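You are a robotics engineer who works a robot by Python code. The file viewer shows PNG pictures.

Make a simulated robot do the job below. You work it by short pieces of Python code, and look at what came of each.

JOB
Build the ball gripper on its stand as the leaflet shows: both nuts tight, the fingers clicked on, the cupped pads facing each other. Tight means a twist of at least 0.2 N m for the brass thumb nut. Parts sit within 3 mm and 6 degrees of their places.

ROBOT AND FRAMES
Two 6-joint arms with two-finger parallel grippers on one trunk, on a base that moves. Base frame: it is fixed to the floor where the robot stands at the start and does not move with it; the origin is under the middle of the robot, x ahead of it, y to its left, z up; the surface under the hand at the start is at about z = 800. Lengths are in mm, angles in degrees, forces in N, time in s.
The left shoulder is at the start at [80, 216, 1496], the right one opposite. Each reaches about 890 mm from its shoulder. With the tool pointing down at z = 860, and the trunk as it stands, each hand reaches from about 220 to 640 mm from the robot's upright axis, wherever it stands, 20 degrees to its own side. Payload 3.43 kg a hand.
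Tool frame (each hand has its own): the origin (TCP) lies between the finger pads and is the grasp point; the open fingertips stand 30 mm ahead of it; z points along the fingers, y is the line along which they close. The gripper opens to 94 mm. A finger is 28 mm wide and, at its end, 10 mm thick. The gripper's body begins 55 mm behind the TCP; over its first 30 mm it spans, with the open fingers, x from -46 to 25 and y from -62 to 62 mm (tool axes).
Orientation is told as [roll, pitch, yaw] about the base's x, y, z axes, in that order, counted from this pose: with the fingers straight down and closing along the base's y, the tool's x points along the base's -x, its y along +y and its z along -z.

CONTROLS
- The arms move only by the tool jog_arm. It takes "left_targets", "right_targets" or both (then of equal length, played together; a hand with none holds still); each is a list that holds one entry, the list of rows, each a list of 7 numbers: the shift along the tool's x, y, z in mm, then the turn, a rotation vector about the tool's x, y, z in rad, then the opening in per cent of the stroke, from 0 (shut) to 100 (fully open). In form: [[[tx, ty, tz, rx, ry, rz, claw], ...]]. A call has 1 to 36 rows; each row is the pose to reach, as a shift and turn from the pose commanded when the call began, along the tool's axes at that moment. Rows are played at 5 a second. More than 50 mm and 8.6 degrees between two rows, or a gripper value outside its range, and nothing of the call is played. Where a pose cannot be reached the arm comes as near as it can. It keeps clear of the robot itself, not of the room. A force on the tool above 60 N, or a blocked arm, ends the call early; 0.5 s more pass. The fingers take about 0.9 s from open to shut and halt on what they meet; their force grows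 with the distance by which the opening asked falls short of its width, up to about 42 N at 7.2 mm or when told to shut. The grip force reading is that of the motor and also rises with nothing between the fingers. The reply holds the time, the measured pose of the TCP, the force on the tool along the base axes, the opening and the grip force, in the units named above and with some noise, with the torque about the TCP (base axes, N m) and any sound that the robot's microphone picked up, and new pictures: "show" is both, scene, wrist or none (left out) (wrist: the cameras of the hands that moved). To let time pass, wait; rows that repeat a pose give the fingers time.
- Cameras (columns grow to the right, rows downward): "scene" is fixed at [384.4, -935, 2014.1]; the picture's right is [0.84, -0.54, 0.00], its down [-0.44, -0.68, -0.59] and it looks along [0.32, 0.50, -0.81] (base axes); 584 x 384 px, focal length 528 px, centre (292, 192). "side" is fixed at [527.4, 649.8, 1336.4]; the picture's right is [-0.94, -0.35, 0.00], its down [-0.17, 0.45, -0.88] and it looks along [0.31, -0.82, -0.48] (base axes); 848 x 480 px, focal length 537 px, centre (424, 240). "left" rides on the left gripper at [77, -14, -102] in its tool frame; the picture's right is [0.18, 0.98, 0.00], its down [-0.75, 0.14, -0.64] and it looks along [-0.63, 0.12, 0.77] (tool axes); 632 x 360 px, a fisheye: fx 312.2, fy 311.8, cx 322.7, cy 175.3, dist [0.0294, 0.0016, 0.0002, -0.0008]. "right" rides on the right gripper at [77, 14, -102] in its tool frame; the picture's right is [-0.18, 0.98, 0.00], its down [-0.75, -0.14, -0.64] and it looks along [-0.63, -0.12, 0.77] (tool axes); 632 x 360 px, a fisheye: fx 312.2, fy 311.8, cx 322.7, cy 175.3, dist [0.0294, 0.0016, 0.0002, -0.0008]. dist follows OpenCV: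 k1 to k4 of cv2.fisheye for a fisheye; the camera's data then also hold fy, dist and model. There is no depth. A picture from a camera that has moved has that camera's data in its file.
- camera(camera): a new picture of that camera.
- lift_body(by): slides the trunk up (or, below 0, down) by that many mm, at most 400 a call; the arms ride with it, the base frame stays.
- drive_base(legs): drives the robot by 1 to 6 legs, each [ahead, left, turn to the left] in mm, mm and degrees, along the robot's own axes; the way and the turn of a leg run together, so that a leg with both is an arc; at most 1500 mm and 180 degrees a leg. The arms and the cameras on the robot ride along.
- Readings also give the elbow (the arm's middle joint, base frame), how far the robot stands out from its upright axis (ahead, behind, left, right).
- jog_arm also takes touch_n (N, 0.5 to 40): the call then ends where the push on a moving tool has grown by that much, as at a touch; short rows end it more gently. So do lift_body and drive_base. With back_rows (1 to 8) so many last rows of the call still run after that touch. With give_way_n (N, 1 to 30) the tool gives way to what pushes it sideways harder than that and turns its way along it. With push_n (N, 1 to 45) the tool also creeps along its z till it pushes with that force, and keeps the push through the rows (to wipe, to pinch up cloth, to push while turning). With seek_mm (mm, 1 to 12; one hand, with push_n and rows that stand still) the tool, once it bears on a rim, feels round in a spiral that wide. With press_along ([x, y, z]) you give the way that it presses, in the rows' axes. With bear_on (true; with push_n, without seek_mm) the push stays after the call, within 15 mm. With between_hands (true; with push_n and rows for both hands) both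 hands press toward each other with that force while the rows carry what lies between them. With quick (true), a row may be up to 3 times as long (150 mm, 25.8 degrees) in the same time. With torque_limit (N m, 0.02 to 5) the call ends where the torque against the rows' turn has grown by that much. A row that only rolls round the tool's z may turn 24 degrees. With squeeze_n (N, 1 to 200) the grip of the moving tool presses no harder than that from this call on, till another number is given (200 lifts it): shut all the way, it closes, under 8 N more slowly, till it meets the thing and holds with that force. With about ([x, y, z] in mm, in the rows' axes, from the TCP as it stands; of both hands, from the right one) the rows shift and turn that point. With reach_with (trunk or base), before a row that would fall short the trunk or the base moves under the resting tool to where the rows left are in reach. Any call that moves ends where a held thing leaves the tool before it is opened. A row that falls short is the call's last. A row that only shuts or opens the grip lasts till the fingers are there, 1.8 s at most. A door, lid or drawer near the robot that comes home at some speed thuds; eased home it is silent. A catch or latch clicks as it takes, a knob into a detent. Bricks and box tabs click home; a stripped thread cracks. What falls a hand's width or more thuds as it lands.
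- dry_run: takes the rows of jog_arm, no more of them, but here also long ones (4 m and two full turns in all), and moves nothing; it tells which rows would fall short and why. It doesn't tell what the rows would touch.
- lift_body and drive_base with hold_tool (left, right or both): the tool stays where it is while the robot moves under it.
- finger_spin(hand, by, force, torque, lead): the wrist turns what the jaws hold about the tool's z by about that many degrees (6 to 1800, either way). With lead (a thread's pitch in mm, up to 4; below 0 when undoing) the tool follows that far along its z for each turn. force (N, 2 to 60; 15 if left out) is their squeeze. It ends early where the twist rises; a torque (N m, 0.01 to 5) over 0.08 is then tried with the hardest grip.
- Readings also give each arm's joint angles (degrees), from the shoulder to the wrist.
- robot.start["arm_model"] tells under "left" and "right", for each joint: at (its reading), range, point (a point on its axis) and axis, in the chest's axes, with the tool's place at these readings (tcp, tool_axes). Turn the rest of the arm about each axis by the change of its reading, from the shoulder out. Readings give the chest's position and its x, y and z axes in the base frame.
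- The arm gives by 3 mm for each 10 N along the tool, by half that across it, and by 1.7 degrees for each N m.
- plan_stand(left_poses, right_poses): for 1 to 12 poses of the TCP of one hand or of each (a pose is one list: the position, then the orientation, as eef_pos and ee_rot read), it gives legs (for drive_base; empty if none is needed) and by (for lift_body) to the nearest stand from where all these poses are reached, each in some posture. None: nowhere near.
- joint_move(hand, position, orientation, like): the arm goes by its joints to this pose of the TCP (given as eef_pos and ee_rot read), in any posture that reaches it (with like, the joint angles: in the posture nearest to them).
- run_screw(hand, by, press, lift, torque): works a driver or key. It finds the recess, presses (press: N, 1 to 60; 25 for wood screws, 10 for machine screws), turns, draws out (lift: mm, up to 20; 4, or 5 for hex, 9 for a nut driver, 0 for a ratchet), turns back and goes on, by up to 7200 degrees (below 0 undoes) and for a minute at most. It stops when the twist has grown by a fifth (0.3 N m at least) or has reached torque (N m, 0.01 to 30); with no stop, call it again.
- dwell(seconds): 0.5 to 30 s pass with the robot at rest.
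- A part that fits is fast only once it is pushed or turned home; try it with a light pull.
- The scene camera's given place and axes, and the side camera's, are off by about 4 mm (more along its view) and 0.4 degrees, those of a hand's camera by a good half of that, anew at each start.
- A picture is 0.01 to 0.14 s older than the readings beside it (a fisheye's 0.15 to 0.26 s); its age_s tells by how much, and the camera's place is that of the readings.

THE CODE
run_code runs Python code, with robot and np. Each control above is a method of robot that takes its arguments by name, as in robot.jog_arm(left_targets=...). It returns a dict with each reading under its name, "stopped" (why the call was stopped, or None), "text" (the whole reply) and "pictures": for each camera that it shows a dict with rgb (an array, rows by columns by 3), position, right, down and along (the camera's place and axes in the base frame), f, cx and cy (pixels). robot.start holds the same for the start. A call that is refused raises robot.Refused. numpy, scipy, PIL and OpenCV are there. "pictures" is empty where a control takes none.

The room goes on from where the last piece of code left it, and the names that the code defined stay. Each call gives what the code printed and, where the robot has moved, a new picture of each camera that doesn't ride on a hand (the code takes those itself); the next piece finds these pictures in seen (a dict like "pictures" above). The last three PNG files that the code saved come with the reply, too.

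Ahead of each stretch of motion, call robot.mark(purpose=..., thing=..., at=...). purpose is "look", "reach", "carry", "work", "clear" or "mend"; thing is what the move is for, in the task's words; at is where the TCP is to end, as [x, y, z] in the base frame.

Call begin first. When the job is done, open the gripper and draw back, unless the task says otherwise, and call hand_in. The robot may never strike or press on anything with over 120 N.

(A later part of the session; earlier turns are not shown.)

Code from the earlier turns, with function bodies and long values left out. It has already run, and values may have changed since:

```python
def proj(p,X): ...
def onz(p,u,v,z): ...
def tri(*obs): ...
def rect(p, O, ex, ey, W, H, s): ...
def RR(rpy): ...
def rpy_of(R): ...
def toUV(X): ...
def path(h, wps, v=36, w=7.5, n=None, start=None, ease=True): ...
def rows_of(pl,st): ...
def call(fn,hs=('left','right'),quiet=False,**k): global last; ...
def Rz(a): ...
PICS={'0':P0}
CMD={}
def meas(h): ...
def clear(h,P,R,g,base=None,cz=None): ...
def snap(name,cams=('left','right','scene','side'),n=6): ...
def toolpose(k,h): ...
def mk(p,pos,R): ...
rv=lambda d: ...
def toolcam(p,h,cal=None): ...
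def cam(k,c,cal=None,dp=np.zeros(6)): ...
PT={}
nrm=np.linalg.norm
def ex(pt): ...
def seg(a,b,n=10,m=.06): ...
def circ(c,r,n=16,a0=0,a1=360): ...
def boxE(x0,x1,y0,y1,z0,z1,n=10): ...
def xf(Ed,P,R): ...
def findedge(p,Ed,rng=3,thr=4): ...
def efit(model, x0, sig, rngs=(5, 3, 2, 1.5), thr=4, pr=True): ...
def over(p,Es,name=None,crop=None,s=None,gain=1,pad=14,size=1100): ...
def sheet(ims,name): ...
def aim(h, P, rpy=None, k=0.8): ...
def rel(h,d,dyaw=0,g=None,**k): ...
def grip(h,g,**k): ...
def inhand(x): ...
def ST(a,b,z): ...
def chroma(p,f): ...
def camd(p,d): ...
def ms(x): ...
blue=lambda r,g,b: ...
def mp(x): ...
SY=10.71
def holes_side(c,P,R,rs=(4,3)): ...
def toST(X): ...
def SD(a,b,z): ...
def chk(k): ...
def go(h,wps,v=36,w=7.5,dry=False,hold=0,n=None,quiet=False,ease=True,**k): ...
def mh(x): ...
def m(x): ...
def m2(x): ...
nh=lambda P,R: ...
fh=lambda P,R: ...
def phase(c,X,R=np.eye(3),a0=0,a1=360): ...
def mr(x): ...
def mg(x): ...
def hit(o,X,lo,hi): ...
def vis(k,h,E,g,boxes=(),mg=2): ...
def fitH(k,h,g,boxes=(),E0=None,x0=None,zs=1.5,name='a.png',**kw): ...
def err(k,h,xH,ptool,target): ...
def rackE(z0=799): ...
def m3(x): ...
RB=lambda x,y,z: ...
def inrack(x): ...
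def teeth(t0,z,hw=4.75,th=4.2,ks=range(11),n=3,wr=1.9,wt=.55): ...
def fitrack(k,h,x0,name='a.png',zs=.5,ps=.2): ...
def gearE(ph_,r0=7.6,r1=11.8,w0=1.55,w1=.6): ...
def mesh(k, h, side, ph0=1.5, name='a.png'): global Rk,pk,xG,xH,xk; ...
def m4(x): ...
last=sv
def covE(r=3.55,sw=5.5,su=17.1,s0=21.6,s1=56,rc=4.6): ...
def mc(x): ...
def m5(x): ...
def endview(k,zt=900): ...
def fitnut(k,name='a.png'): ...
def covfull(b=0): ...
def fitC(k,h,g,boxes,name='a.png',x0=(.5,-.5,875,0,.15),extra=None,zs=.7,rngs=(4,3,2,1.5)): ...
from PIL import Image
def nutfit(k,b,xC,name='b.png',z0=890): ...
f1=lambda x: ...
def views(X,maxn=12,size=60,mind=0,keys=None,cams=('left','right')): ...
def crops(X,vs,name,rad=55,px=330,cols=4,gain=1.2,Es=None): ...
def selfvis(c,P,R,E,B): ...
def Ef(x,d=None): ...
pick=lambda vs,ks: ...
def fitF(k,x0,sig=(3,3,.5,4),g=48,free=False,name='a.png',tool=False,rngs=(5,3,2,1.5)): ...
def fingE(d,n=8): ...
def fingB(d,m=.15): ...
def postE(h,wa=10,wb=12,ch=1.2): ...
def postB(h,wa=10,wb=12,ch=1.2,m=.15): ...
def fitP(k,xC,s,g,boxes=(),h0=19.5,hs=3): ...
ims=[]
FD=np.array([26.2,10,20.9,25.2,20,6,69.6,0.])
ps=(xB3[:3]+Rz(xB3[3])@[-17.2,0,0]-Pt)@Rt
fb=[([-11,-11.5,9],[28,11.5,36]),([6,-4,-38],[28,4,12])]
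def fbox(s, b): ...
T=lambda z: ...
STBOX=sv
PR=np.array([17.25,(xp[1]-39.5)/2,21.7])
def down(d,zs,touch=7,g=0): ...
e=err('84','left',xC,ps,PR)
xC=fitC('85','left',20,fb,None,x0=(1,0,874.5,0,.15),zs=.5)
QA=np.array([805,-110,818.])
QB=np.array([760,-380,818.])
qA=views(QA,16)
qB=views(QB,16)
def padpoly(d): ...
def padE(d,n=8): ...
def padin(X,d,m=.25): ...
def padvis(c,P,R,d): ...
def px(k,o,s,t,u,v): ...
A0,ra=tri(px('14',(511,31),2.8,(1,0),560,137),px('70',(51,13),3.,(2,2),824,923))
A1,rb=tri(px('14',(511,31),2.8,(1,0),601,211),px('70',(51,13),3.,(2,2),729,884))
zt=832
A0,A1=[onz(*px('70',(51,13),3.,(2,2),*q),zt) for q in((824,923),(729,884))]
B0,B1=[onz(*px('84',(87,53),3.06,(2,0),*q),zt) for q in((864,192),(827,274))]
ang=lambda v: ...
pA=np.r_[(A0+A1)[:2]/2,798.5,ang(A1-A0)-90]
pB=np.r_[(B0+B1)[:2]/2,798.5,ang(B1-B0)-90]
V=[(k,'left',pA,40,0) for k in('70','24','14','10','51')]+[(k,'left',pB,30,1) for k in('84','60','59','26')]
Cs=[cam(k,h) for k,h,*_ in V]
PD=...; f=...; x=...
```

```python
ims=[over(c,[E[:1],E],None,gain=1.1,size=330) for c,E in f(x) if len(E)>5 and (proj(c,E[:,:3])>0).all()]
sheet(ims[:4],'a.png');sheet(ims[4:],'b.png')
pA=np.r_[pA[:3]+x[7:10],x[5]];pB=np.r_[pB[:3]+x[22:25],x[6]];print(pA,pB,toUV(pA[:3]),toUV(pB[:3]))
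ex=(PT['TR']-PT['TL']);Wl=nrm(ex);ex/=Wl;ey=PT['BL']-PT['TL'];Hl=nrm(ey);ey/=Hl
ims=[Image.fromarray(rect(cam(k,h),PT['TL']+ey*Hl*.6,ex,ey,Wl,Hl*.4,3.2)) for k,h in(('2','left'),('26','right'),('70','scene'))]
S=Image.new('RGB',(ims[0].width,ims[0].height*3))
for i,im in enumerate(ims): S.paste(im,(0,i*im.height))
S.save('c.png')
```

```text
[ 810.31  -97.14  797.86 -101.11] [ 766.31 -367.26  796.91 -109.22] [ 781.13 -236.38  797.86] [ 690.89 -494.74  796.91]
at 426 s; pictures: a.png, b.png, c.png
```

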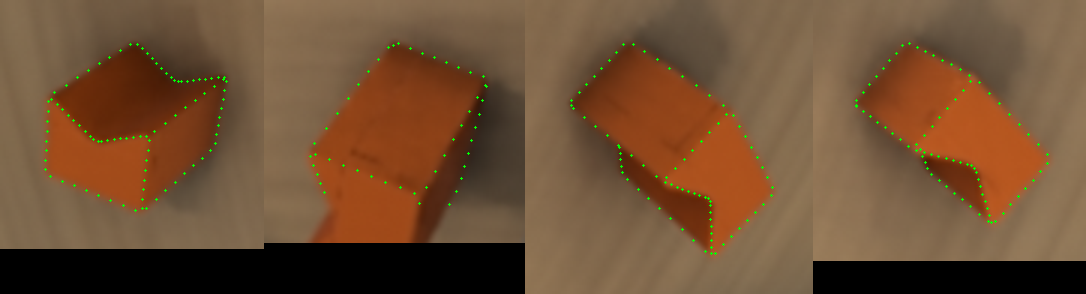

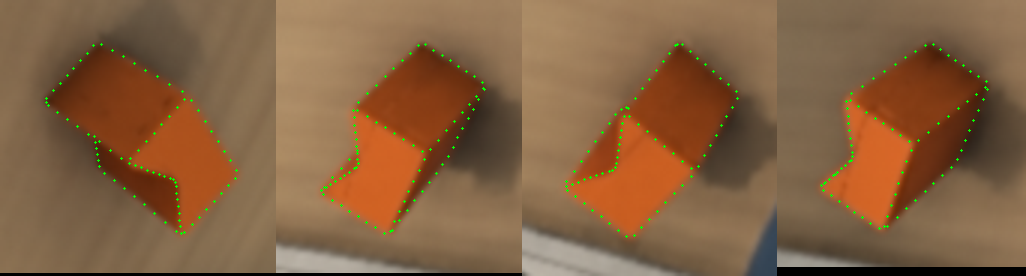

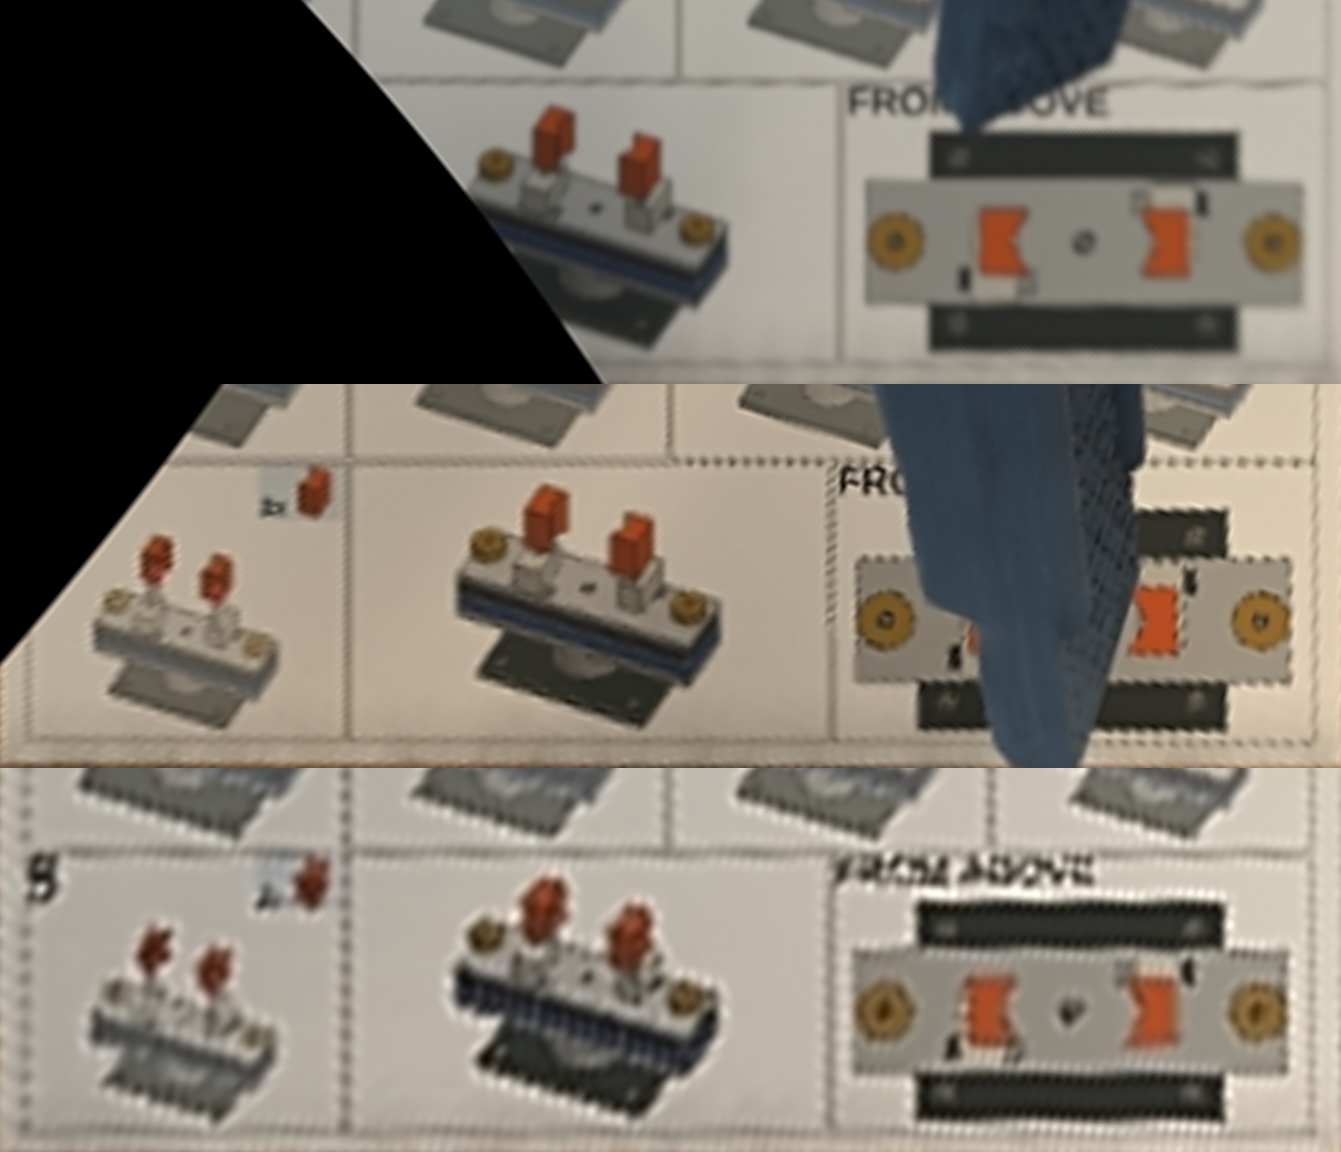

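```python
PD=np.array([29.5,21.4,14.8,37.8,.8]);SL=7.1
STBOX=list(STBOX)+fbox(-1,-39.5)
robot.mark(purpose='clear',thing='second finger',at=[float(x) for x in CMD['left'][0]+[0,0,35]])
r=rel('left',[0,0,-1.5],g=31,n=1,hold=2)
assert last['left_width']>27
P0=CMD['left'][0];GB=pB[:3]+Rz(pB[3])@[8.5,0,0];yB=pB[3]+180
wps=[(P0+[0,0,32],None,None),(P0+SD(42,0,58),None,34),([*(GB[:2]+[-5,22]),925],[0,0,yB],56),([*GB[:2],900],None,None),([*GB[:2],876],None,None)]
pl,_=path('left',wps,v=30,start=CMD['left'])
for p in pl: print(toST(p[0]),round(p[2]),rpy_of(p[1])[2].round(),clear('left',p[0],p[1],p[2]))
print(clear('left',np.r_[GB[:2],836],RR([0,0,yB]),56))
t=robot.dry_run(left_targets=[rows_of(pl,CMD['left'])])['text'];print(t)
```

```text
t 426.7 stopped None base [310.0, -135.5, -34.9] chest [311.0, -136.1, 1506.3]
  left read [691.3, -260.1, 912.9] [-0.2, 0.2, 10.9] cam [ 692.63 -258.89  914.41] [-0.09  0.14 10.83] uv [ 637.15 -375.23] F [-0.2, 0.7, 0.6] T [0.0, 0.0, -0.03] w 30.8 0.0 q [-18.0, -5.7, 0.0, 98.1, 0.2, -92.4, 63.8]
   | left_mean force: [-0.49, -0.36, -1.04]
   | right_mean force: [0.3, 0.06, -0.15]
   | left joints allow a turn about the tool's z of: [230.0, -100.0]
  cmd [ 691.17 -260.    912.51] [ 0.    0.   10.76] stand-frame cmd [ 17.58 -38.74 912.51] meas [ 18.45 -38.39 913.65]
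[ 17.58 -38.74 925.73] 31 11.0 {'fore': 215, 'elbow': 406, 'hand': 129, 'cam': 266, 'r': 494, 'j6': 95, 'az': -18}
[ 29.12 -38.74 948.7 ] 32 11.0 {'fore': 216, 'elbow': 402, 'hand': 130, 'cam': 268, 'r': 480, 'j6': 99, 'az': -16}
[ 48.77 -40.23 963.1 ] 33 11.0 {'fore': 207, 'elbow': 392, 'hand': 120, 'cam': 258, 'r': 477, 'j6': 101, 'az': -13}
[ 59.49 -47.76 966.14] 36 16.0 {'fore': 199, 'elbow': 382, 'hand': 110, 'cam': 248, 'r': 483, 'j6': 102, 'az': -13}
[ 60.99 -60.17 961.14] 39 23.0 {'fore': 195, 'elbow': 373, 'hand': 102, 'cam': 241, 'r': 495, 'j6': 101, 'az': -13}
[ 61.82 -72.93 955.57] 41 30.0 {'fore': 191, 'elbow': 365, 'hand': 95, 'cam': 233, 'r': 507, 'j6': 99, 'az': -14}
[ 62.66 -85.68 950.  ] 44 38.0 {'fore': 187, 'elbow': 357, 'hand': 88, 'cam': 224, 'r': 520, 'j6': 98, 'az': -15}
[ 63.49 -98.43 944.43] 47 45.0 {'fore': 183, 'elbow': 350, 'hand': 81, 'cam': 213, 'r': 532, 'j6': 97, 'az': -16}
[  64.33 -111.19  938.86] 49 53.0 {'fore': 180, 'elbow': 342, 'hand': 74, 'cam': 202, 'r': 544, 'j6': 95, 'az': -17}
[  65.16 -123.94  933.29] 52 60.0 {'fore': 176, 'elbow': 335, 'hand': 67, 'cam': 190, 'r': 557, 'j6': 94, 'az': -17}
[  65.99 -137.15  926.65] 55 67.0 {'fore': 172, 'elbow': 328, 'hand': 60, 'cam': 177, 'r': 570, 'j6': 92, 'az': -18}
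[  66.74 -152.69  912.56] 56 71.0 {'fore': 164, 'elbow': 320, 'hand': 51, 'cam': 165, 'r': 590, 'j6': 88, 'az': -19}
[  67.22 -165.13  889.1 ] 56 71.0 {'fore': 151, 'elbow': 312, 'hand': 39, 'cam': 152, 'r': 614, 'j6': 83, 'az': -20}
[  67.23 -165.46  876.  ] 56 71.0 {'fore': 145, 'elbow': 310, 'hand': 32, 'cam': 146, 'r': 624, 'j6': 80, 'az': -20}
{'fore': 124, 'elbow': 302, 'hand': 12, 'cam': 126, 'r': 651, 'j6': 70, 'az': -20}
every row is in reach
at 427 s; pictures: scene, side
```

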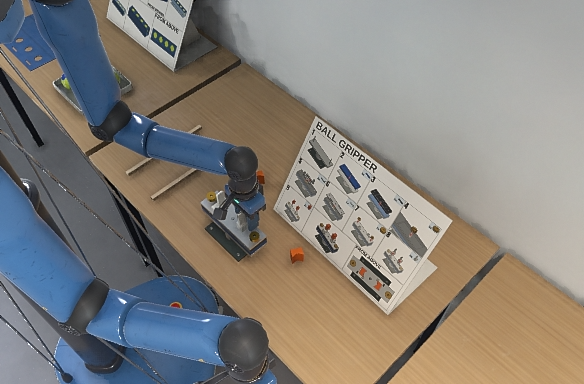

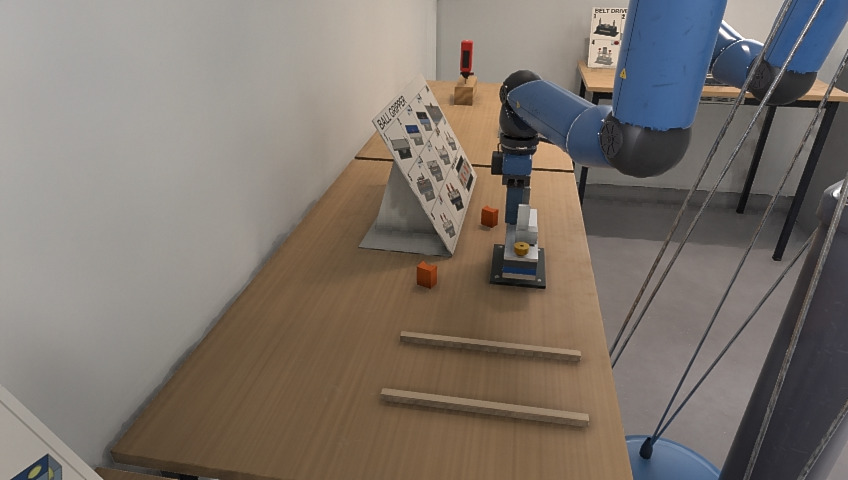

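```python
wps=[(P0+[0,0,32],None,None),(P0+SD(42,0,58),None,34),([*(GB[:2]+[-5,22]),925],[0,0,yB],46),([*GB[:2],900],None,None),([*GB[:2],876],None,None)]
robot.mark(purpose='reach',thing='first cupped pad',at=[float(GB[0]),float(GB[1]),840.])
r=go('left',wps,v=30,hold=2)
snap('86')
def fitQ(k,x0,sig=(3,3,.5,4),g=46,free=False,name='a.png',rngs=(5,3,2,1.5)):
    c=cam(k,'left');P,R=np.array(x0[:3]),Rz(x0[3]);ok=padvis(c,P,R,PD)&vis(k,'left',xf(padE(PD),P,R),g)
    f=lambda x:[(c,xf(padE(x[4:] if free else PD)[ok],x[:3],Rz(x[3])))]
    x=efit(f,list(x0[:4])+(list(PD) if free else []),list(sig)+([.7]*5 if free else []),thr=2,rngs=rngs)
    E=f(x)[0][1]
    if name: over(c,[E[:1],E],name,gain=1.3,size=800)
    return x
pB1=fitQ('86',np.r_[pB[:2],798.5,pB[3]],free=True,rngs=(7,5,3,2,1.5))
```

```text
t 430.0 stopped None base [310.0, -135.6, -34.9] chest [309.9, -135.9, 1506.2]
  left read [765.3, -374.9, 876.0] [0.0, -0.1, 70.6] cam [ 765.7  -372.32  875.46] [ 0.06 -0.09 70.58] uv [ 689.41 -499.62] F [-0.6, -0.5, -0.7] T [-0.03, 0.04, 0.01] w 45.1 0.1 q [-19.5, 18.4, 0.0, 61.1, -0.1, -79.6, 124.9]
   | left_mean force: [-0.12, -0.51, -0.77]
   | right_mean force: [0.21, 0.01, 0.08]
   | left joints allow a turn about the tool's z of: [290.0, -40.0]
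  cmd [ 763.51 -375.28  876.  ] [ 0.    0.   70.78] stand-frame cmd [  67.23 -165.46  876.  ] meas [  69.5  -164.18  875.73]
fit [ 767.45 -366.19  798.57 -108.64   29.67   21.74   14.39   38.14    1.56] +- [0.07 0.26 0.5  0.18 0.11 0.15 0.14 0.21 0.25] med res px 0.2 n [92]
a.png crop (278, 43, 371, 141) s 8
at 430 s; pictures: scene, side, a.png
```

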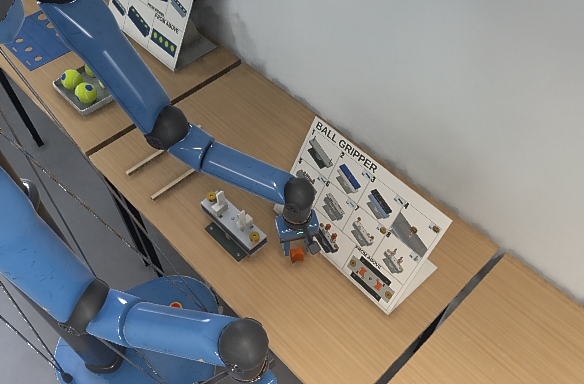

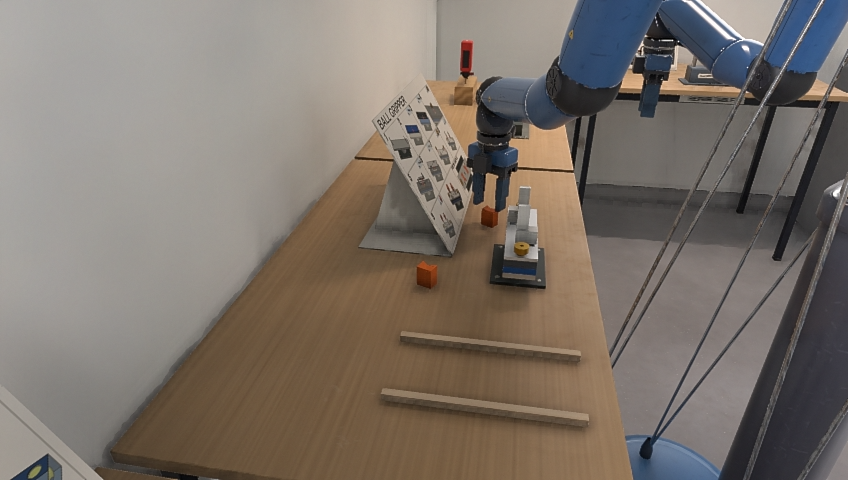

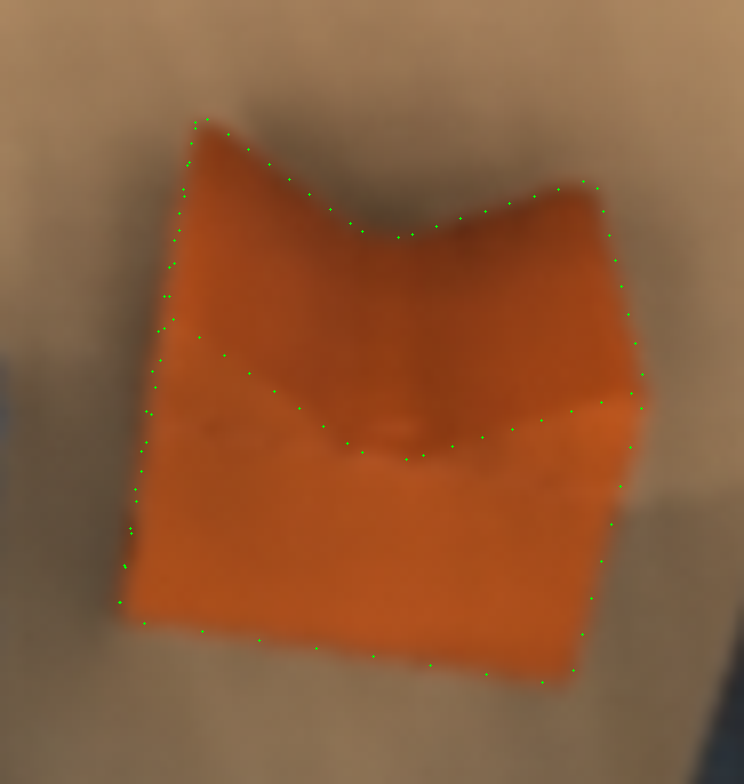

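```python
PD=np.array([29.6,21.6,14.4,38.,1.6]);SL=7.1
pB1=fitQ('86',pB1[:4],name=None)
GB=pB1[:3]+Rz(pB1[3])@[8.5,0,0]
r=go('left',[(aim('left',[*GB[:2],840]),[0,0,pB1[3]+180],42)],v=12,hold=2)
snap('87',('left',));pB2=fitQ('87',pB1,g=42,name='b.png')
Pt,Rt=toolpose('87','left');print('slot in tool',(pB2[:3]+Rz(pB2[3])@[SL,0,0]-Pt)@Rt)
r=grip('left',0,hold=1)
snap('88',('left',));pB3=fitQ('88',pB2,g=last['left_width'],sig=(3,3,.3,3))
Pt,Rt=toolpose('88','left');ps=(pB3[:3]+Rz(pB3[3])@[SL,0,0]-Pt)@Rt;print(Pt,rpy_of(Rt),'slot in tool',ps)
```

```text
fit [ 767.34 -366.31  798.91 -108.41] +- [0.06 0.12 0.24 0.18] med res px 0.21 n [86]
t 431.5 stopped None base [310.0, -135.6, -34.9] chest [310.1, -136.4, 1506.2]
  left read [762.7, -377.2, 839.9] [0.1, -0.1, 71.5] cam [ 763.07 -374.05  839.69] [ 0.1  -0.18 71.53] uv [ 686.53 -500.87] F [0.3, 0.3, -1.1] T [0.01, 0.04, 0.0] w 42.0 0.0 q [-19.7, 21.5, 0.0, 49.7, -0.1, -71.2, 126.2]
   | left_mean force: [0.06, 0.27, 0.18]
   | right_mean force: [0.08, 0.12, 0.34]
   | left joints allow a turn about the tool's z of: [290.0, -40.0]
  cmd [ 763.06 -375.71  840.22] [ 0.    0.   71.59] stand-frame cmd [  66.71 -165.8   840.22] meas [  66.56 -165.68  839.8 ]
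fit [ 766.04 -367.49  798.42 -108.18] +- [0.06 0.12 0.18 0.18] med res px 0.28 n [80]
b.png crop (269, 68, 377, 186) s 6
slot in tool [-1.52 -0.52 41.38]
t 432.7 stopped None base [310.0, -135.6, -34.9] chest [310.1, -136.3, 1506.2]
  left read [762.8, -377.4, 840.4] [0.2, -0.2, 71.5] cam [ 763.22 -374.29  840.21] [ 0.21 -0.24 71.53] uv [ 686.63 -501.13] F [-0.1, 0.4, 0.4] T [0.01, 0.03, 0.01] w 33.0 41.8 q [-19.7, 21.6, 0.0, 49.6, 0.0, -71.4, 126.2]
   | left_mean force: [-0.01, 0.23, 0.49]
   | right_mean force: [0.24, 0.17, 0.16]
   | left joints allow a turn about the tool's z of: [290.0, -40.0]
  cmd [ 763.06 -375.71  840.22] [ 0.    0.   71.59] stand-frame cmd [  66.71 -165.8   840.22] meas [  66.64 -165.92  840.3 ]
fit [ 766.14 -367.21  798.33 -109.49] +- [0.09 0.15 0.2  0.25] med res px 0.18 n [57]
a.png crop (273, 68, 378, 187) s 6
[ 763.01 -375.84  840.3 ] [ 0.2  -0.22 71.51] slot in tool [-1.92 -0.26 41.98]
at 433 s; pictures: scene, side, b.png, a.png
```

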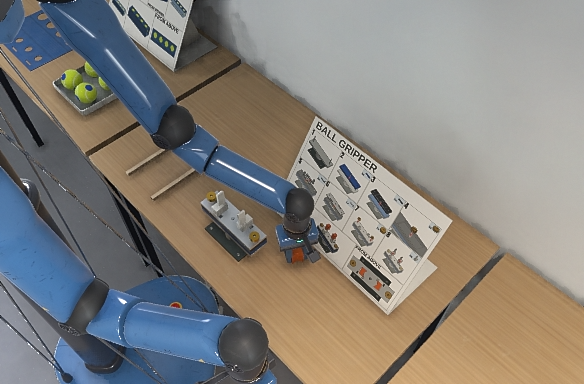

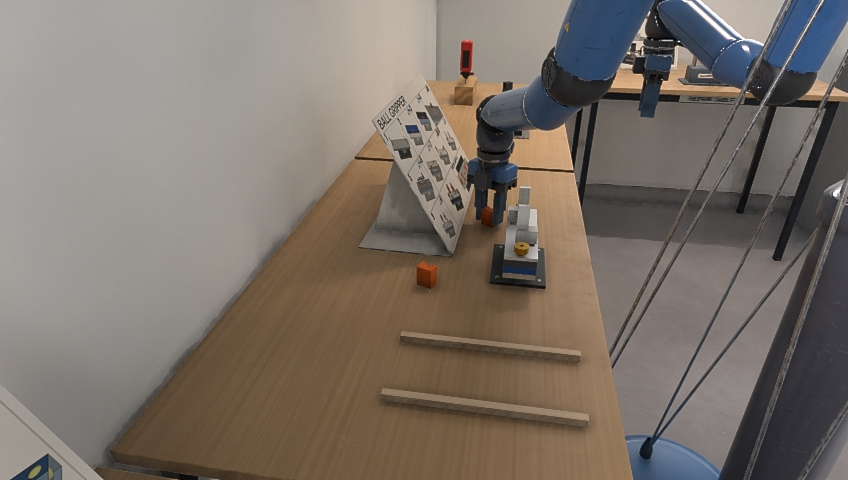

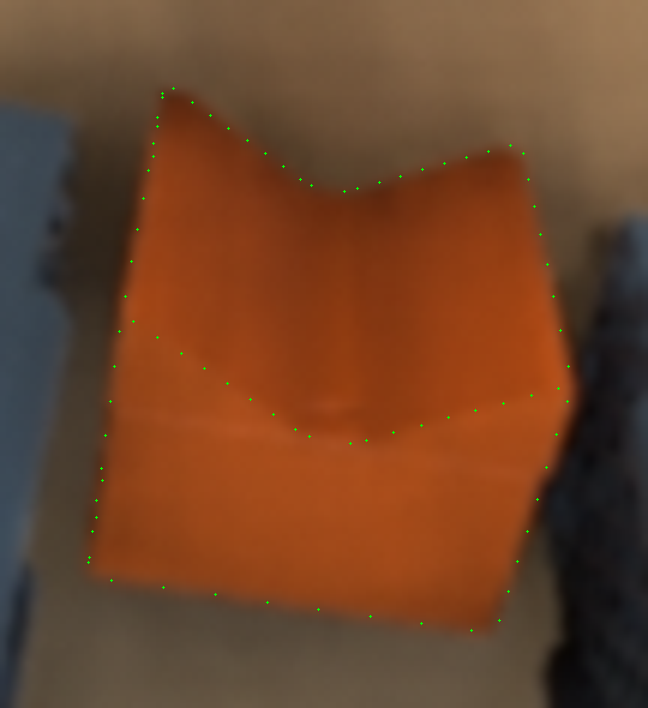

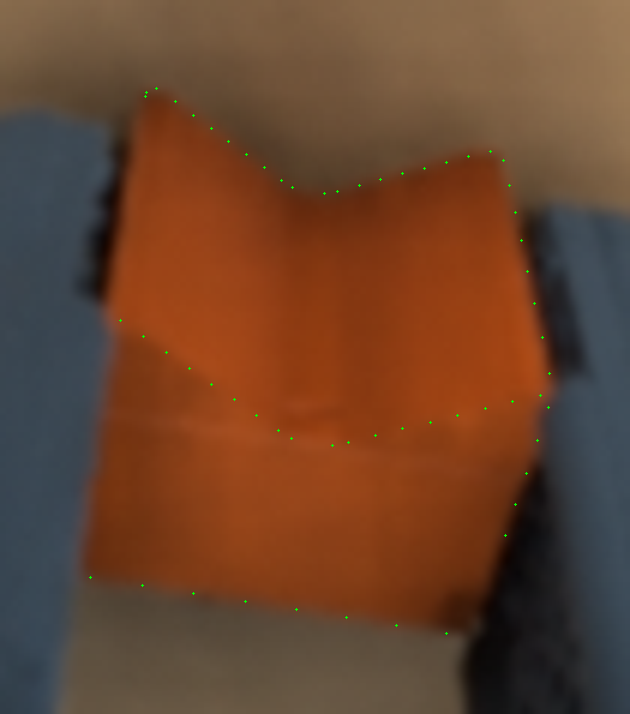

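```python
robot.mark(purpose='carry',thing='first cupped pad',at=[float(x) for x in ST(0,-37.5,955)])
P0=CMD['left'][0];T=lambda z:ST(.5,-37.6,z)
wps=[(P0+[0,0,50],None,None),(ST(45,-125,985),[0,0,5],None),(ST(8,-52,1010),[0,0,-68],None),(T(1008),[0,0,-78.2],None),(T(996),None,None)]
pl,_=path('left',wps,v=30,w=8,start=CMD['left'])
for p in pl[::2]: print(toST(p[0]),rpy_of(p[1])[2].round(),clear('left',p[0],p[1],33))
t=robot.dry_run(left_targets=[rows_of(pl,CMD['left'])])['text'];print(len(pl),t)
assert 'every row' in t
r=go('left',wps,v=30,w=8,hold=2)
snap('89')
Image.fromarray(np.uint8(PICS['89']['left']['rgb'])).resize((1264,720),Image.LANCZOS).save('a.png')
```

```text
[  66.71 -165.8   853.64] 72.0 {'fore': 134, 'elbow': 306, 'hand': 30, 'cam': 134, 'r': 639, 'j6': 75, 'az': -20}
[  64.68 -161.99  898.88] 65.0 {'fore': 158, 'elbow': 315, 'hand': 55, 'cam': 166, 'r': 605, 'j6': 85, 'az': -20}
[  59.51 -152.27  921.65] 50.0 {'fore': 174, 'elbow': 323, 'hand': 74, 'cam': 200, 'r': 582, 'j6': 90, 'az': -20}
[  54.32 -142.52  944.3 ] 34.0 {'fore': 191, 'elbow': 330, 'hand': 94, 'cam': 230, 'r': 559, 'j6': 95, 'az': -20}
[  49.13 -132.77  966.96] 18.0 {'fore': 207, 'elbow': 337, 'hand': 117, 'cam': 255, 'r': 536, 'j6': 100, 'az': -20}
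[  43.24 -121.51  985.43] 2.0 {'fore': 221, 'elbow': 343, 'hand': 132, 'cam': 273, 'r': 514, 'j6': 103, 'az': -20}
[  35.29 -105.84  991.56] -14.0 {'fore': 231, 'elbow': 354, 'hand': 136, 'cam': 281, 'r': 497, 'j6': 105, 'az': -20}
[ 27.22 -89.93 997.01] -30.0 {'fore': 241, 'elbow': 365, 'hand': 141, 'cam': 284, 'r': 479, 'j6': 107, 'az': -20}
[  19.16  -74.01 1002.46] -46.0 {'fore': 251, 'elbow': 376, 'hand': 149, 'cam': 281, 'r': 462, 'j6': 108, 'az': -20}
[  11.08  -58.07 1007.88] -62.0 {'fore': 261, 'elbow': 389, 'hand': 158, 'cam': 276, 'r': 445, 'j6': 109, 'az': -21}
[   1.46  -39.44 1004.8 ] -78.0 {'fore': 268, 'elbow': 405, 'hand': 167, 'cam': 267, 'r': 432, 'j6': 109, 'az': -21}
22 every row is in reach
t 437.6 stopped None base [310.0, -135.6, -34.9] chest [310.8, -136.8, 1505.9]
  left read [672.5, -262.5, 996.1] [-0.1, 0.2, -78.3] cam [ 675.31 -263.1   996.02] [ -0.05   0.14 -78.37] uv [ 619.36 -376.37] F [-1.2, -0.2, -0.4] T [0.01, 0.0, -0.02] w 33.0 41.1 q [-21.0, -6.3, 0.0, 113.5, 0.0, -107.3, -22.4]
   | left_mean force: [-0.06, -0.26, -0.4]
   | right_mean force: [0.01, -0.38, 0.4]
   | left joints allow a turn about the tool's z of: [150.0, -190.0]
  cmd [ 674.18 -262.05  996.  ] [  0.    0.  -78.2] stand-frame cmd [  0.5 -37.6 996. ] meas [  0.09 -38.28 996.06]
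at 438 s; pictures: scene, side, a.png
```

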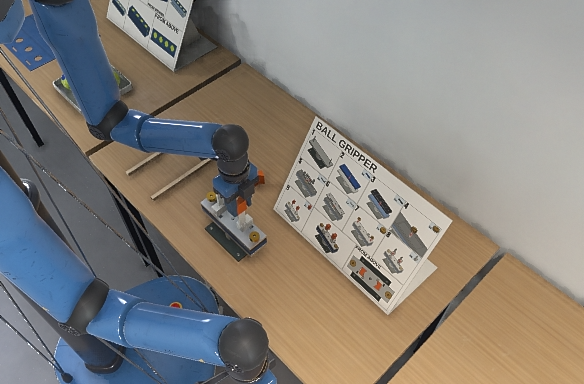

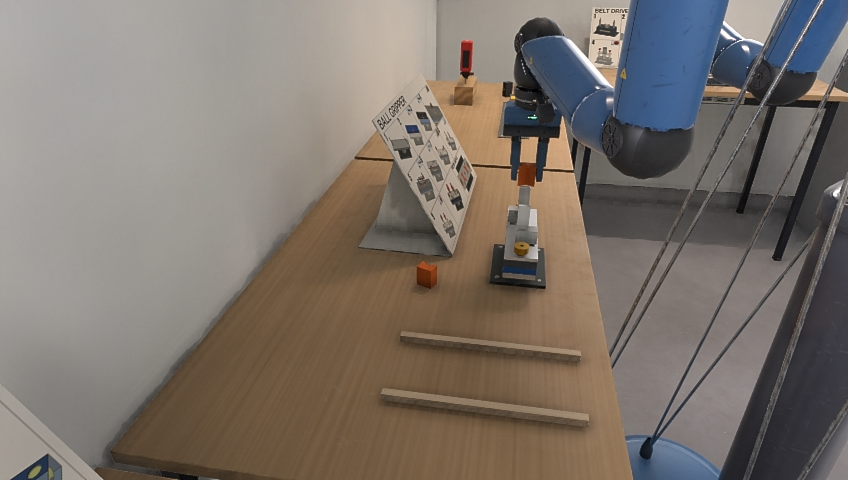

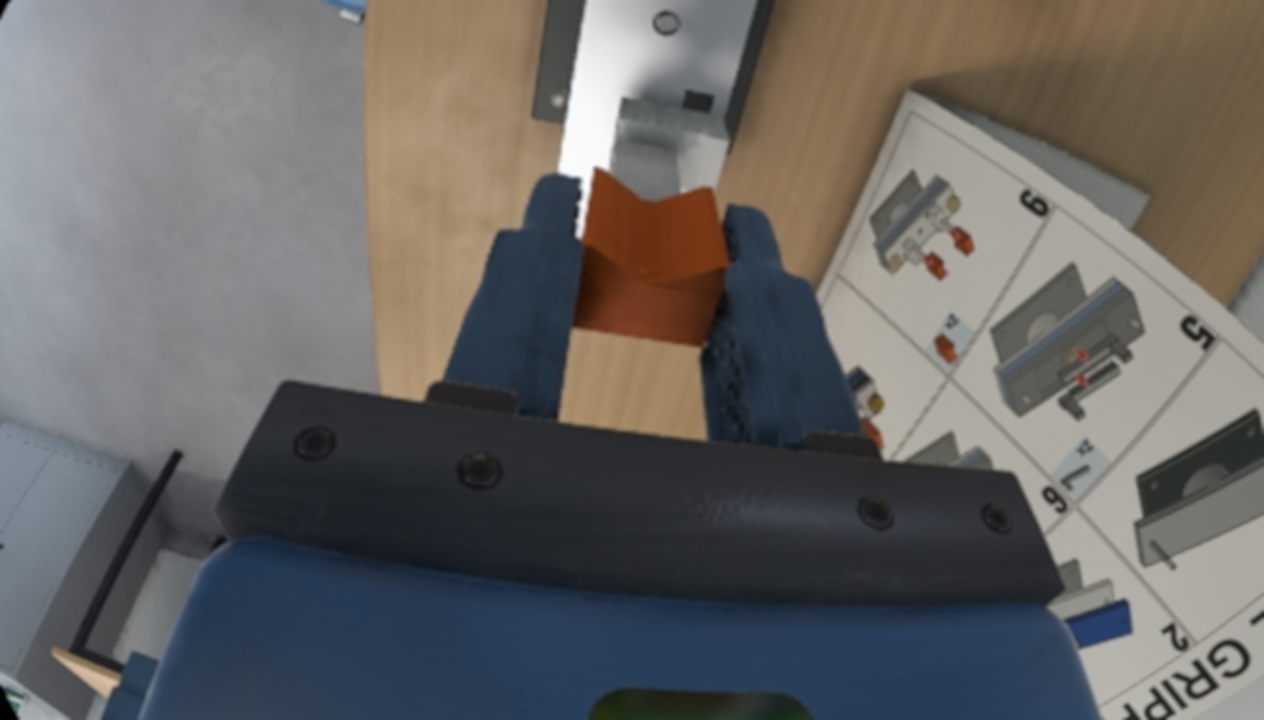

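```python
def inhand(k,x0,flip,g,name=None):
    tc=toolcam(PICS[k]['left'],'left');R0=np.diag([1,-1,-1.]) if flip else np.diag([-1,1,-1.])
    RP=lambda x:(x[:3]-rv(x[3:])@R0@[SL,0,0],rv(x[3:])@R0)
    P,R=RP(np.array(x0,float));Pt,Rt=toolpose(k,'left')
    ok=padvis(tc,P,R,PD)&vis(k,'left',xf(xf(padE(PD),P,R),Pt,Rt),g,mg=1)
    f=lambda x:[(tc,xf(padE(PD)[ok],*RP(x)))]
    x=efit(f,x0,[2,1,.3,.5,.5,2],thr=2,rngs=(3,2,1.5));E=f(x)[0][1]
    if name: over(tc,[E[:1],E],name,size=600,gain=1.3)
    return x
print(rv([0,0,10]).round(3))
pb=[([-10,-16,3],[14,16,43])]
def fitCF(k,s,b,g,boxes,name='a.png',x0=(.5,0,875,.15,0,0,1.3)):
    c=cam(k,'left');x0=np.array(x0,float)
    C0=np.vstack([covfull(.17),circ([0,0,0],4.6,16)])
    PF=lambda x:(ST(*x[:3])+Rz(SY+x[3])@[x[4],b+x[5],x[6]],Rz(SY+x[3]+(0 if s>0 else 180)))
    ok=vis(k,'left',xf(C0,ST(*x0[:3]),Rz(SY)),g,boxes)
    for lo,hi in STBOX: ok&=~hit(toST(c['position']),C0[:,:3]+[0,0,875],lo,hi)
    P,R=PF(x0);E=fingE(FD);ok2=selfvis(c,P,R,E,fingB(FD))&vis(k,'left',xf(E,P,R),g,boxes)
    N0=np.vstack([circ([0,q*85,16],r_,n) for q in(1,-1) for r_,n in((12.6,24),(3.05,10))]);ok3=vis(k,'left',xf(N0,ST(*x0[:3]),Rz(SY)),g,boxes)
    f=lambda x:[(c,xf(np.vstack([C0[ok],N0[ok3]]),ST(*x[:3]),Rz(SY+x[3]))),(c,xf(E[ok2],*PF(x)))]
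    x=efit(f,x0,[2,2,.4,.3,.3,.3,.3],thr=2,rngs=(4,3,2,1.5))
    if name: over(c,[m[1] for m in f(x)],name,crop=(250,0,410,130),s=7)
    P,R=PF(x);return x,P+[0,0,71.3]
xi0=inhand('88',[-1.9,-.2,42,0,0,1],True,33)
xi=inhand('89',xi0,True,33,'b.png')
xq,tip=fitCF('89',-1,-39.4,33,pb)
Pt,Rt=toolpose('89','left');print(toST(tip),toST(tip)-toST(Pt+Rt@xi[:3]),rpy_of(Rt))
```

```text
[[ 0.98 -0.17  0.  ]
 [ 0.17  0.98  0.  ]
 [ 0.    0.    1.  ]]
fit [-2.48 -0.33 43.18  1.39  0.75  0.64] +- [0.13 0.08 0.23 0.12 0.15 0.22] med res px 0.41 n [92]
fit [-3.09 -0.04 43.93  1.1   0.43 -0.1 ] +- [0.13 0.06 0.24 0.12 0.14 0.19] med res px 0.3 n [91]
b.png crop (271, 69, 378, 186) s 5
fit [ -0.45  -1.12 876.69   0.08  -0.     0.93   3.68] +- [0.06 0.09 0.33 0.11 0.07 0.18 0.54] med res px 0.16 n [61, 82]
a.png crop (250, 0, 410, 130) s 7
[ -0.4  -39.59 951.66] [-0.44  1.65 -0.46] [ -0.08   0.18 -78.33]
at 438 s; pictures: b.png, a.png
```

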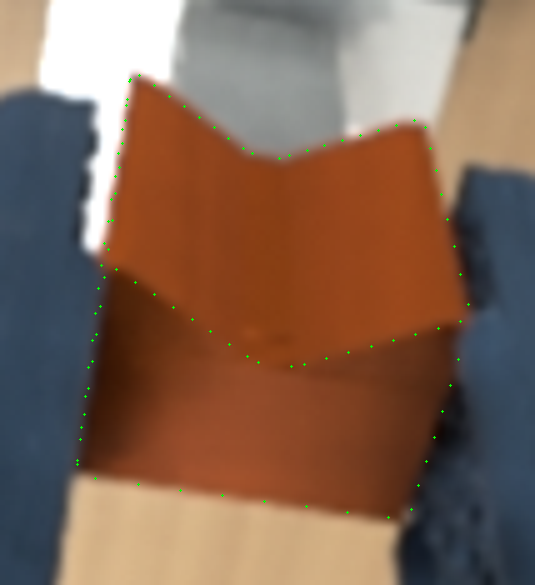

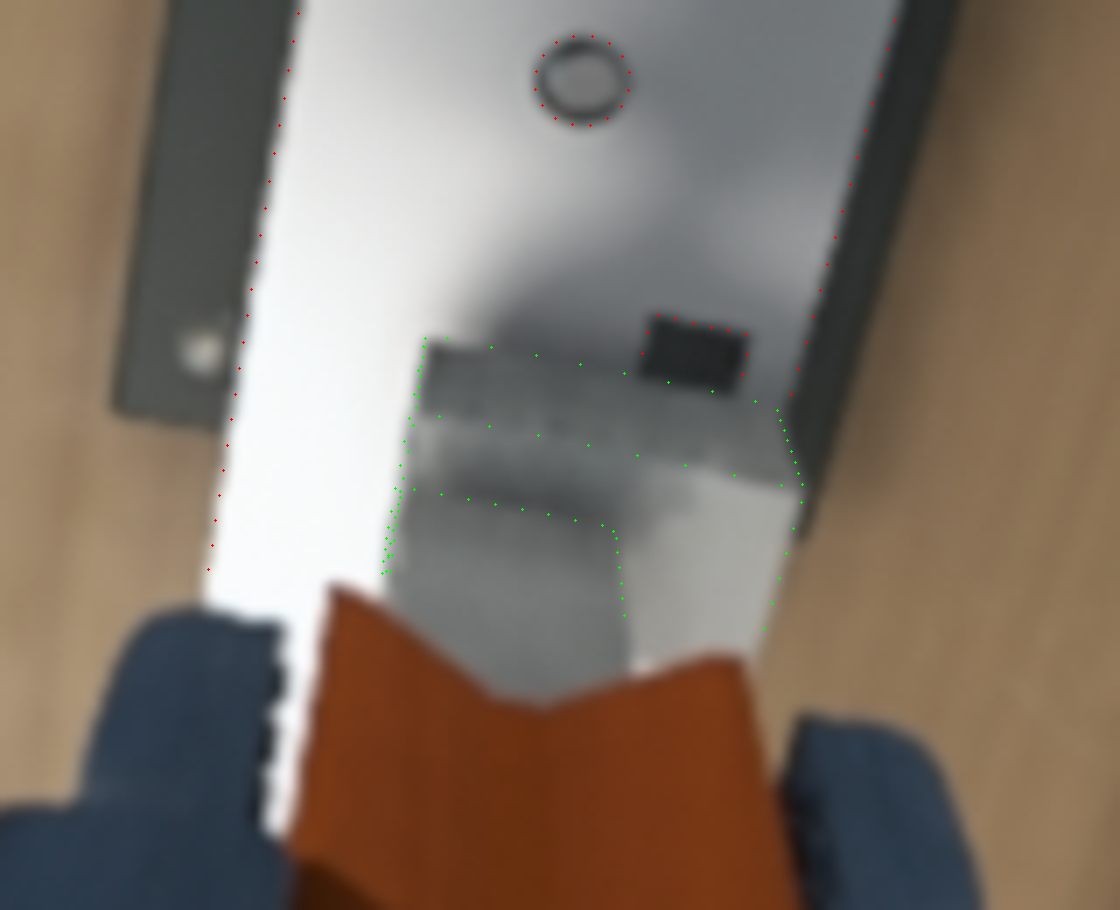

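```python
def inhand(k,x0,z,flip,g,name=None):
    tc=toolcam(PICS[k]['left'],'left');R0=np.diag([1,-1,-1.]) if flip else np.diag([-1,1,-1.])
    RP=lambda x:(np.r_[x[:2],z]-Rz(x[2])@R0@[SL,0,0],Rz(x[2])@R0)
    P,R=RP(np.array(x0,float));Pt,Rt=toolpose(k,'left')
    ok=padvis(tc,P,R,PD)&vis(k,'left',xf(xf(padE(PD),P,R),Pt,Rt),g,mg=1)
    def f(x):
        E=padE(PD+np.array([2,2,2,0,0])*x[3]);E[:,0]-=x[3];return [(tc,xf(E[ok],*RP(x)))]
    x=efit(f,[*x0[:3],0],[2,1,2,.3],thr=2,rngs=(3,2,1.5));E=f(x)[0][1]
    if name: over(tc,[E[:1],E],name,size=600,gain=1.3)
    return x
def fitCF(k,s,b,g,boxes,name='a.png',x0=(0,0,.15,0,0,.17),crop=(250,0,410,130)):
    c=cam(k,'left');x0=np.array(x0,float)
    CC=lambda e:np.vstack([covfull(e),circ([0,0,0],4.5-e,16)]);C0=CC(.17)
    PF=lambda x:(ST(*x[:2],875)+Rz(SY+x[2])@[x[3],b+x[4],1.3],Rz(SY+x[2]+(0 if s>0 else 180)))
    ok=vis(k,'left',xf(C0,ST(*x0[:2],875),Rz(SY)),g,boxes)
    for lo,hi in STBOX: ok&=~hit(toST(c['position']),C0[:,:3]+[0,0,875],lo,hi)
    P,R=PF(x0);E=fingE(FD);ok2=selfvis(c,P,R,E,fingB(FD))&vis(k,'left',xf(E,P,R),g,boxes)
    N0=np.vstack([circ([0,q*85,16],r_,n) for q in(1,-1) for r_,n in((12.6,24),(3.05,10))]);ok3=vis(k,'left',xf(N0,ST(*x0[:2],875),Rz(SY)),g,boxes)
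    f=lambda x:[(c,xf(np.vstack([CC(x[5])[ok],N0[ok3]]),ST(*x[:2],875),Rz(SY+x[2]))),(c,xf(E[ok2],*PF(x)))]
    x=efit(f,x0,[2,2,.3,.3,.3,.3],thr=2,rngs=(4,3,2,1.5))
    if name: over(c,[m[1] for m in f(x)],name,crop=crop,s=7)
    P,R=PF(x);return x,P+[0,0,71.3]
xi0=inhand('88',[-1.9,-.2,1],42,True,33)
xi=inhand('89',xi0,42,True,33)
xq,tip=fitCF('89',-1,-39.4,33,pb,None)
ps=np.r_[xi[:2],42]
Pt,Rt=toolpose('89','left');print(toST(tip),toST(tip)-toST(Pt+Rt@ps),'by cover',ST(xq[0],xq[1]-39.4,947.6)@Rz(SY)-(Pt+Rt@ps)@Rz(SY),rpy_of(Rt))
ims=[]
for h in('side','scene'):
    c=cam('89',h);u,v=proj(c,tip).astype(int);ims.append(Image.fromarray(np.uint8(c['rgb'])).crop((u-25,v-30,u+25,v+35)).resize((600,780),Image.BICUBIC))
sheet(ims,'a.png')
```

```text
fit [-1.95  0.15 -0.6  -0.07] +- [0.04 0.07 0.24 0.04] med res px 0.54 n [89]
fit [-2.01  0.28 -0.82 -0.23] +- [0.04 0.06 0.21 0.04] med res px 0.44 n [84]
fit [-0.3  -1.41 -0.05  0.15  0.06  0.25] +- [0.06 0.08 0.13 0.08 0.12 0.04] med res px 0.32 n [61, 83]
[ -0.19 -40.75 947.6 ] [-0.53 -0.59 -6.45] by cover [-0.65 -0.65 -6.45] [ -0.08   0.18 -78.33]
at 438 s; pictures: a.png
```

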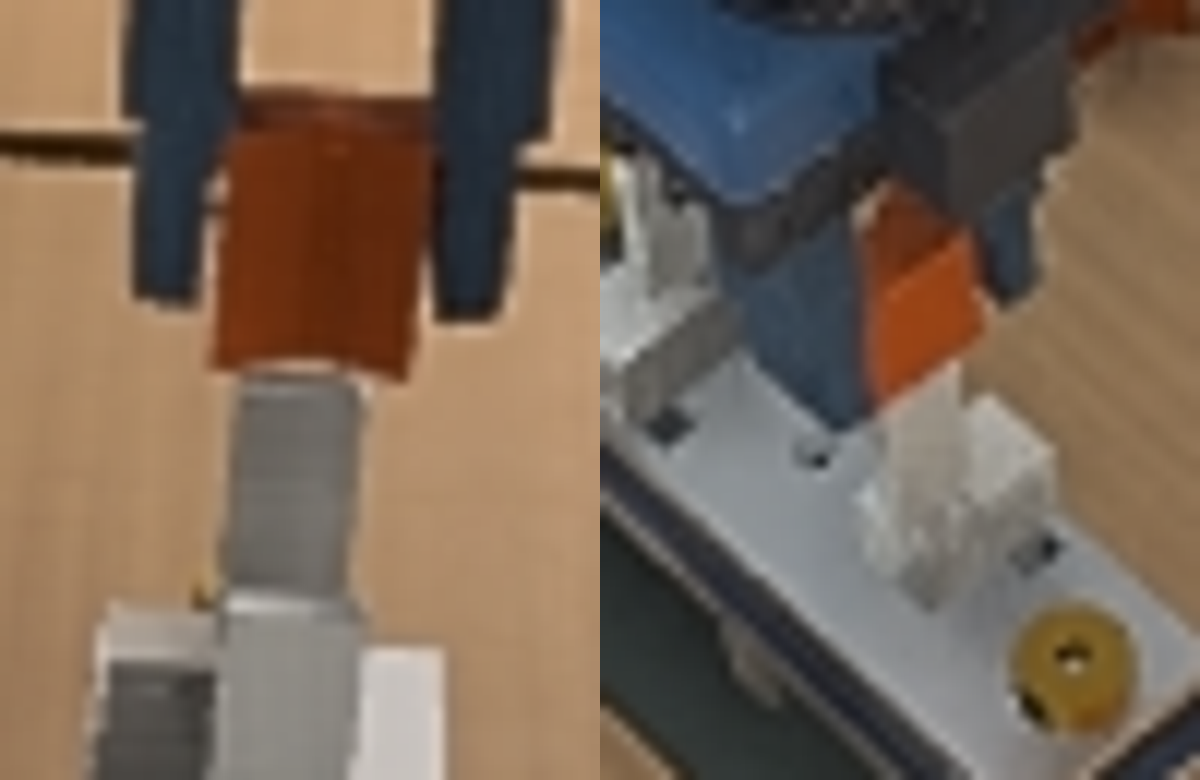

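```python
r=rel('left',SD(-.5,-.5,-4.5),dyaw=-1.4,n=2,hold=2)
snap('90',('left',))
xq,tip=fitCF('90',-1,-39.4,33,pb,None,x0=(-.3,-1,.1,0,0,.2))
Pt,Rt=toolpose('90','left');e=toST(tip)-toST(Pt+Rt@ps);print(e,rpy_of(Rt))
```

```text
t 438.5 stopped None base [310.0, -135.6, -34.9] chest [310.5, -136.5, 1505.9]
  left read [674.9, -262.0, 990.8] [-0.1, 0.2, -79.3] cam [ 674.39 -263.51  991.09] [ -0.07   0.23 -79.27] uv [ 618.39 -376.61] F [0.2, 0.2, -1.7] T [0.0, -0.02, 0.0] w 33.0 41.4 q [-21.0, -6.4, 0.0, 112.7, 0.0, -106.5, -23.4]
   | left_mean force: [0.1, 0.03, 0.05]
   | right_mean force: [0.0, -0.17, -0.14]
   | left joints allow a turn about the tool's z of: [140.0, -190.0]
  cmd [ 673.78 -262.64  991.5 ] [  0.    0.  -79.6] stand-frame cmd [  0.  -38.1 991.5] meas [  0.83 -38.38 990.94]
fit [ 0.22 -0.98  0.07  0.21 -0.15  0.19] +- [0.06 0.08 0.12 0.08 0.1  0.04] med res px 0.25 n [60, 72]
[-0.57 -0.3  -1.34] [ -0.09   0.21 -79.29]
at 439 s; pictures: scene, side
```

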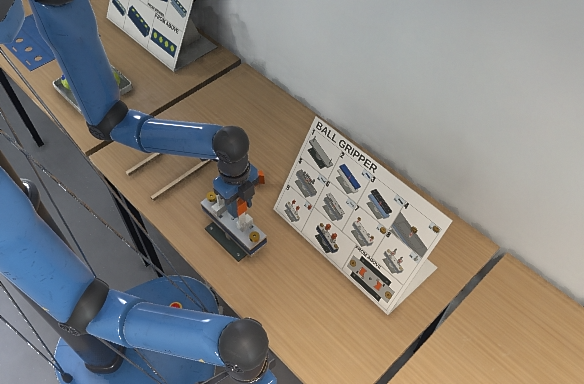

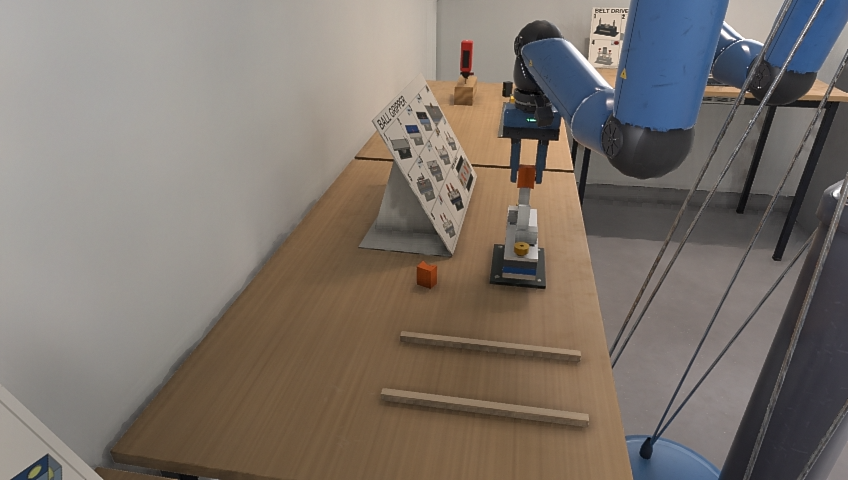

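```python
r=down((-.3,-.1),[1,2,3,4.5,6,8,10.5,13,16,19,22,25,28,30,32,34,36,38],touch=6)
snap('91')
xi=inhand('91',xi,42,True,33,'b.png')
xq,tip=fitCF('91',-1,-39.4,33,pb,'a.png',x0=(0,-1,.1,0,0,.2))
Pt,Rt=toolpose('91','left');e=toST(tip)-toST(Pt+Rt@ps);print(e,rpy_of(Rt))
```

```text
t 440.4 stopped stopped in row 7 (left hand): the force on the tool changed by as much as was asked; the commanded pose now lies on the row's line, as far along as the tool got base [310.0, -135.6, -34.9] chest [310.4, -136.6, 1505.8]
  left read [672.8, -262.0, 987.0] [0.2, 0.2, -79.2] cam [ 673.01 -263.83  986.77] [  0.1    0.05 -79.22] uv [ 616.97 -376.69] F [0.2, 0.0, -0.1] T [-0.01, -0.01, -0.03] w 33.0 41.9 q [-21.1, -6.5, 0.0, 112.2, -0.1, -105.8, -23.2]
   | left joints allow a turn about the tool's z of: [140.0, -190.0]
   | stopped in row 7 (left hand): the force on the tool changed by as much as was asked; the commanded pose now lies on the row's line, as far along as the tool got
cmd [ -0.3  -38.2  986.39]
fit [-1.99  0.25 -0.72 -0.21] +- [0.04 0.07 0.24 0.04] med res px 0.45 n [83]
b.png crop (271, 69, 377, 186) s 5
fit [-1.23 -0.49  0.04  0.16 -0.52  0.15] +- [0.06 0.08 0.13 0.08 0.11 0.04] med res px 0.27 n [59, 68]
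a.png crop (250, 0, 410, 130) s 7
[-0.53 -0.29  2.72] [  0.16   0.14 -79.21]
at 440 s; pictures: scene, side, b.png, a.png
```

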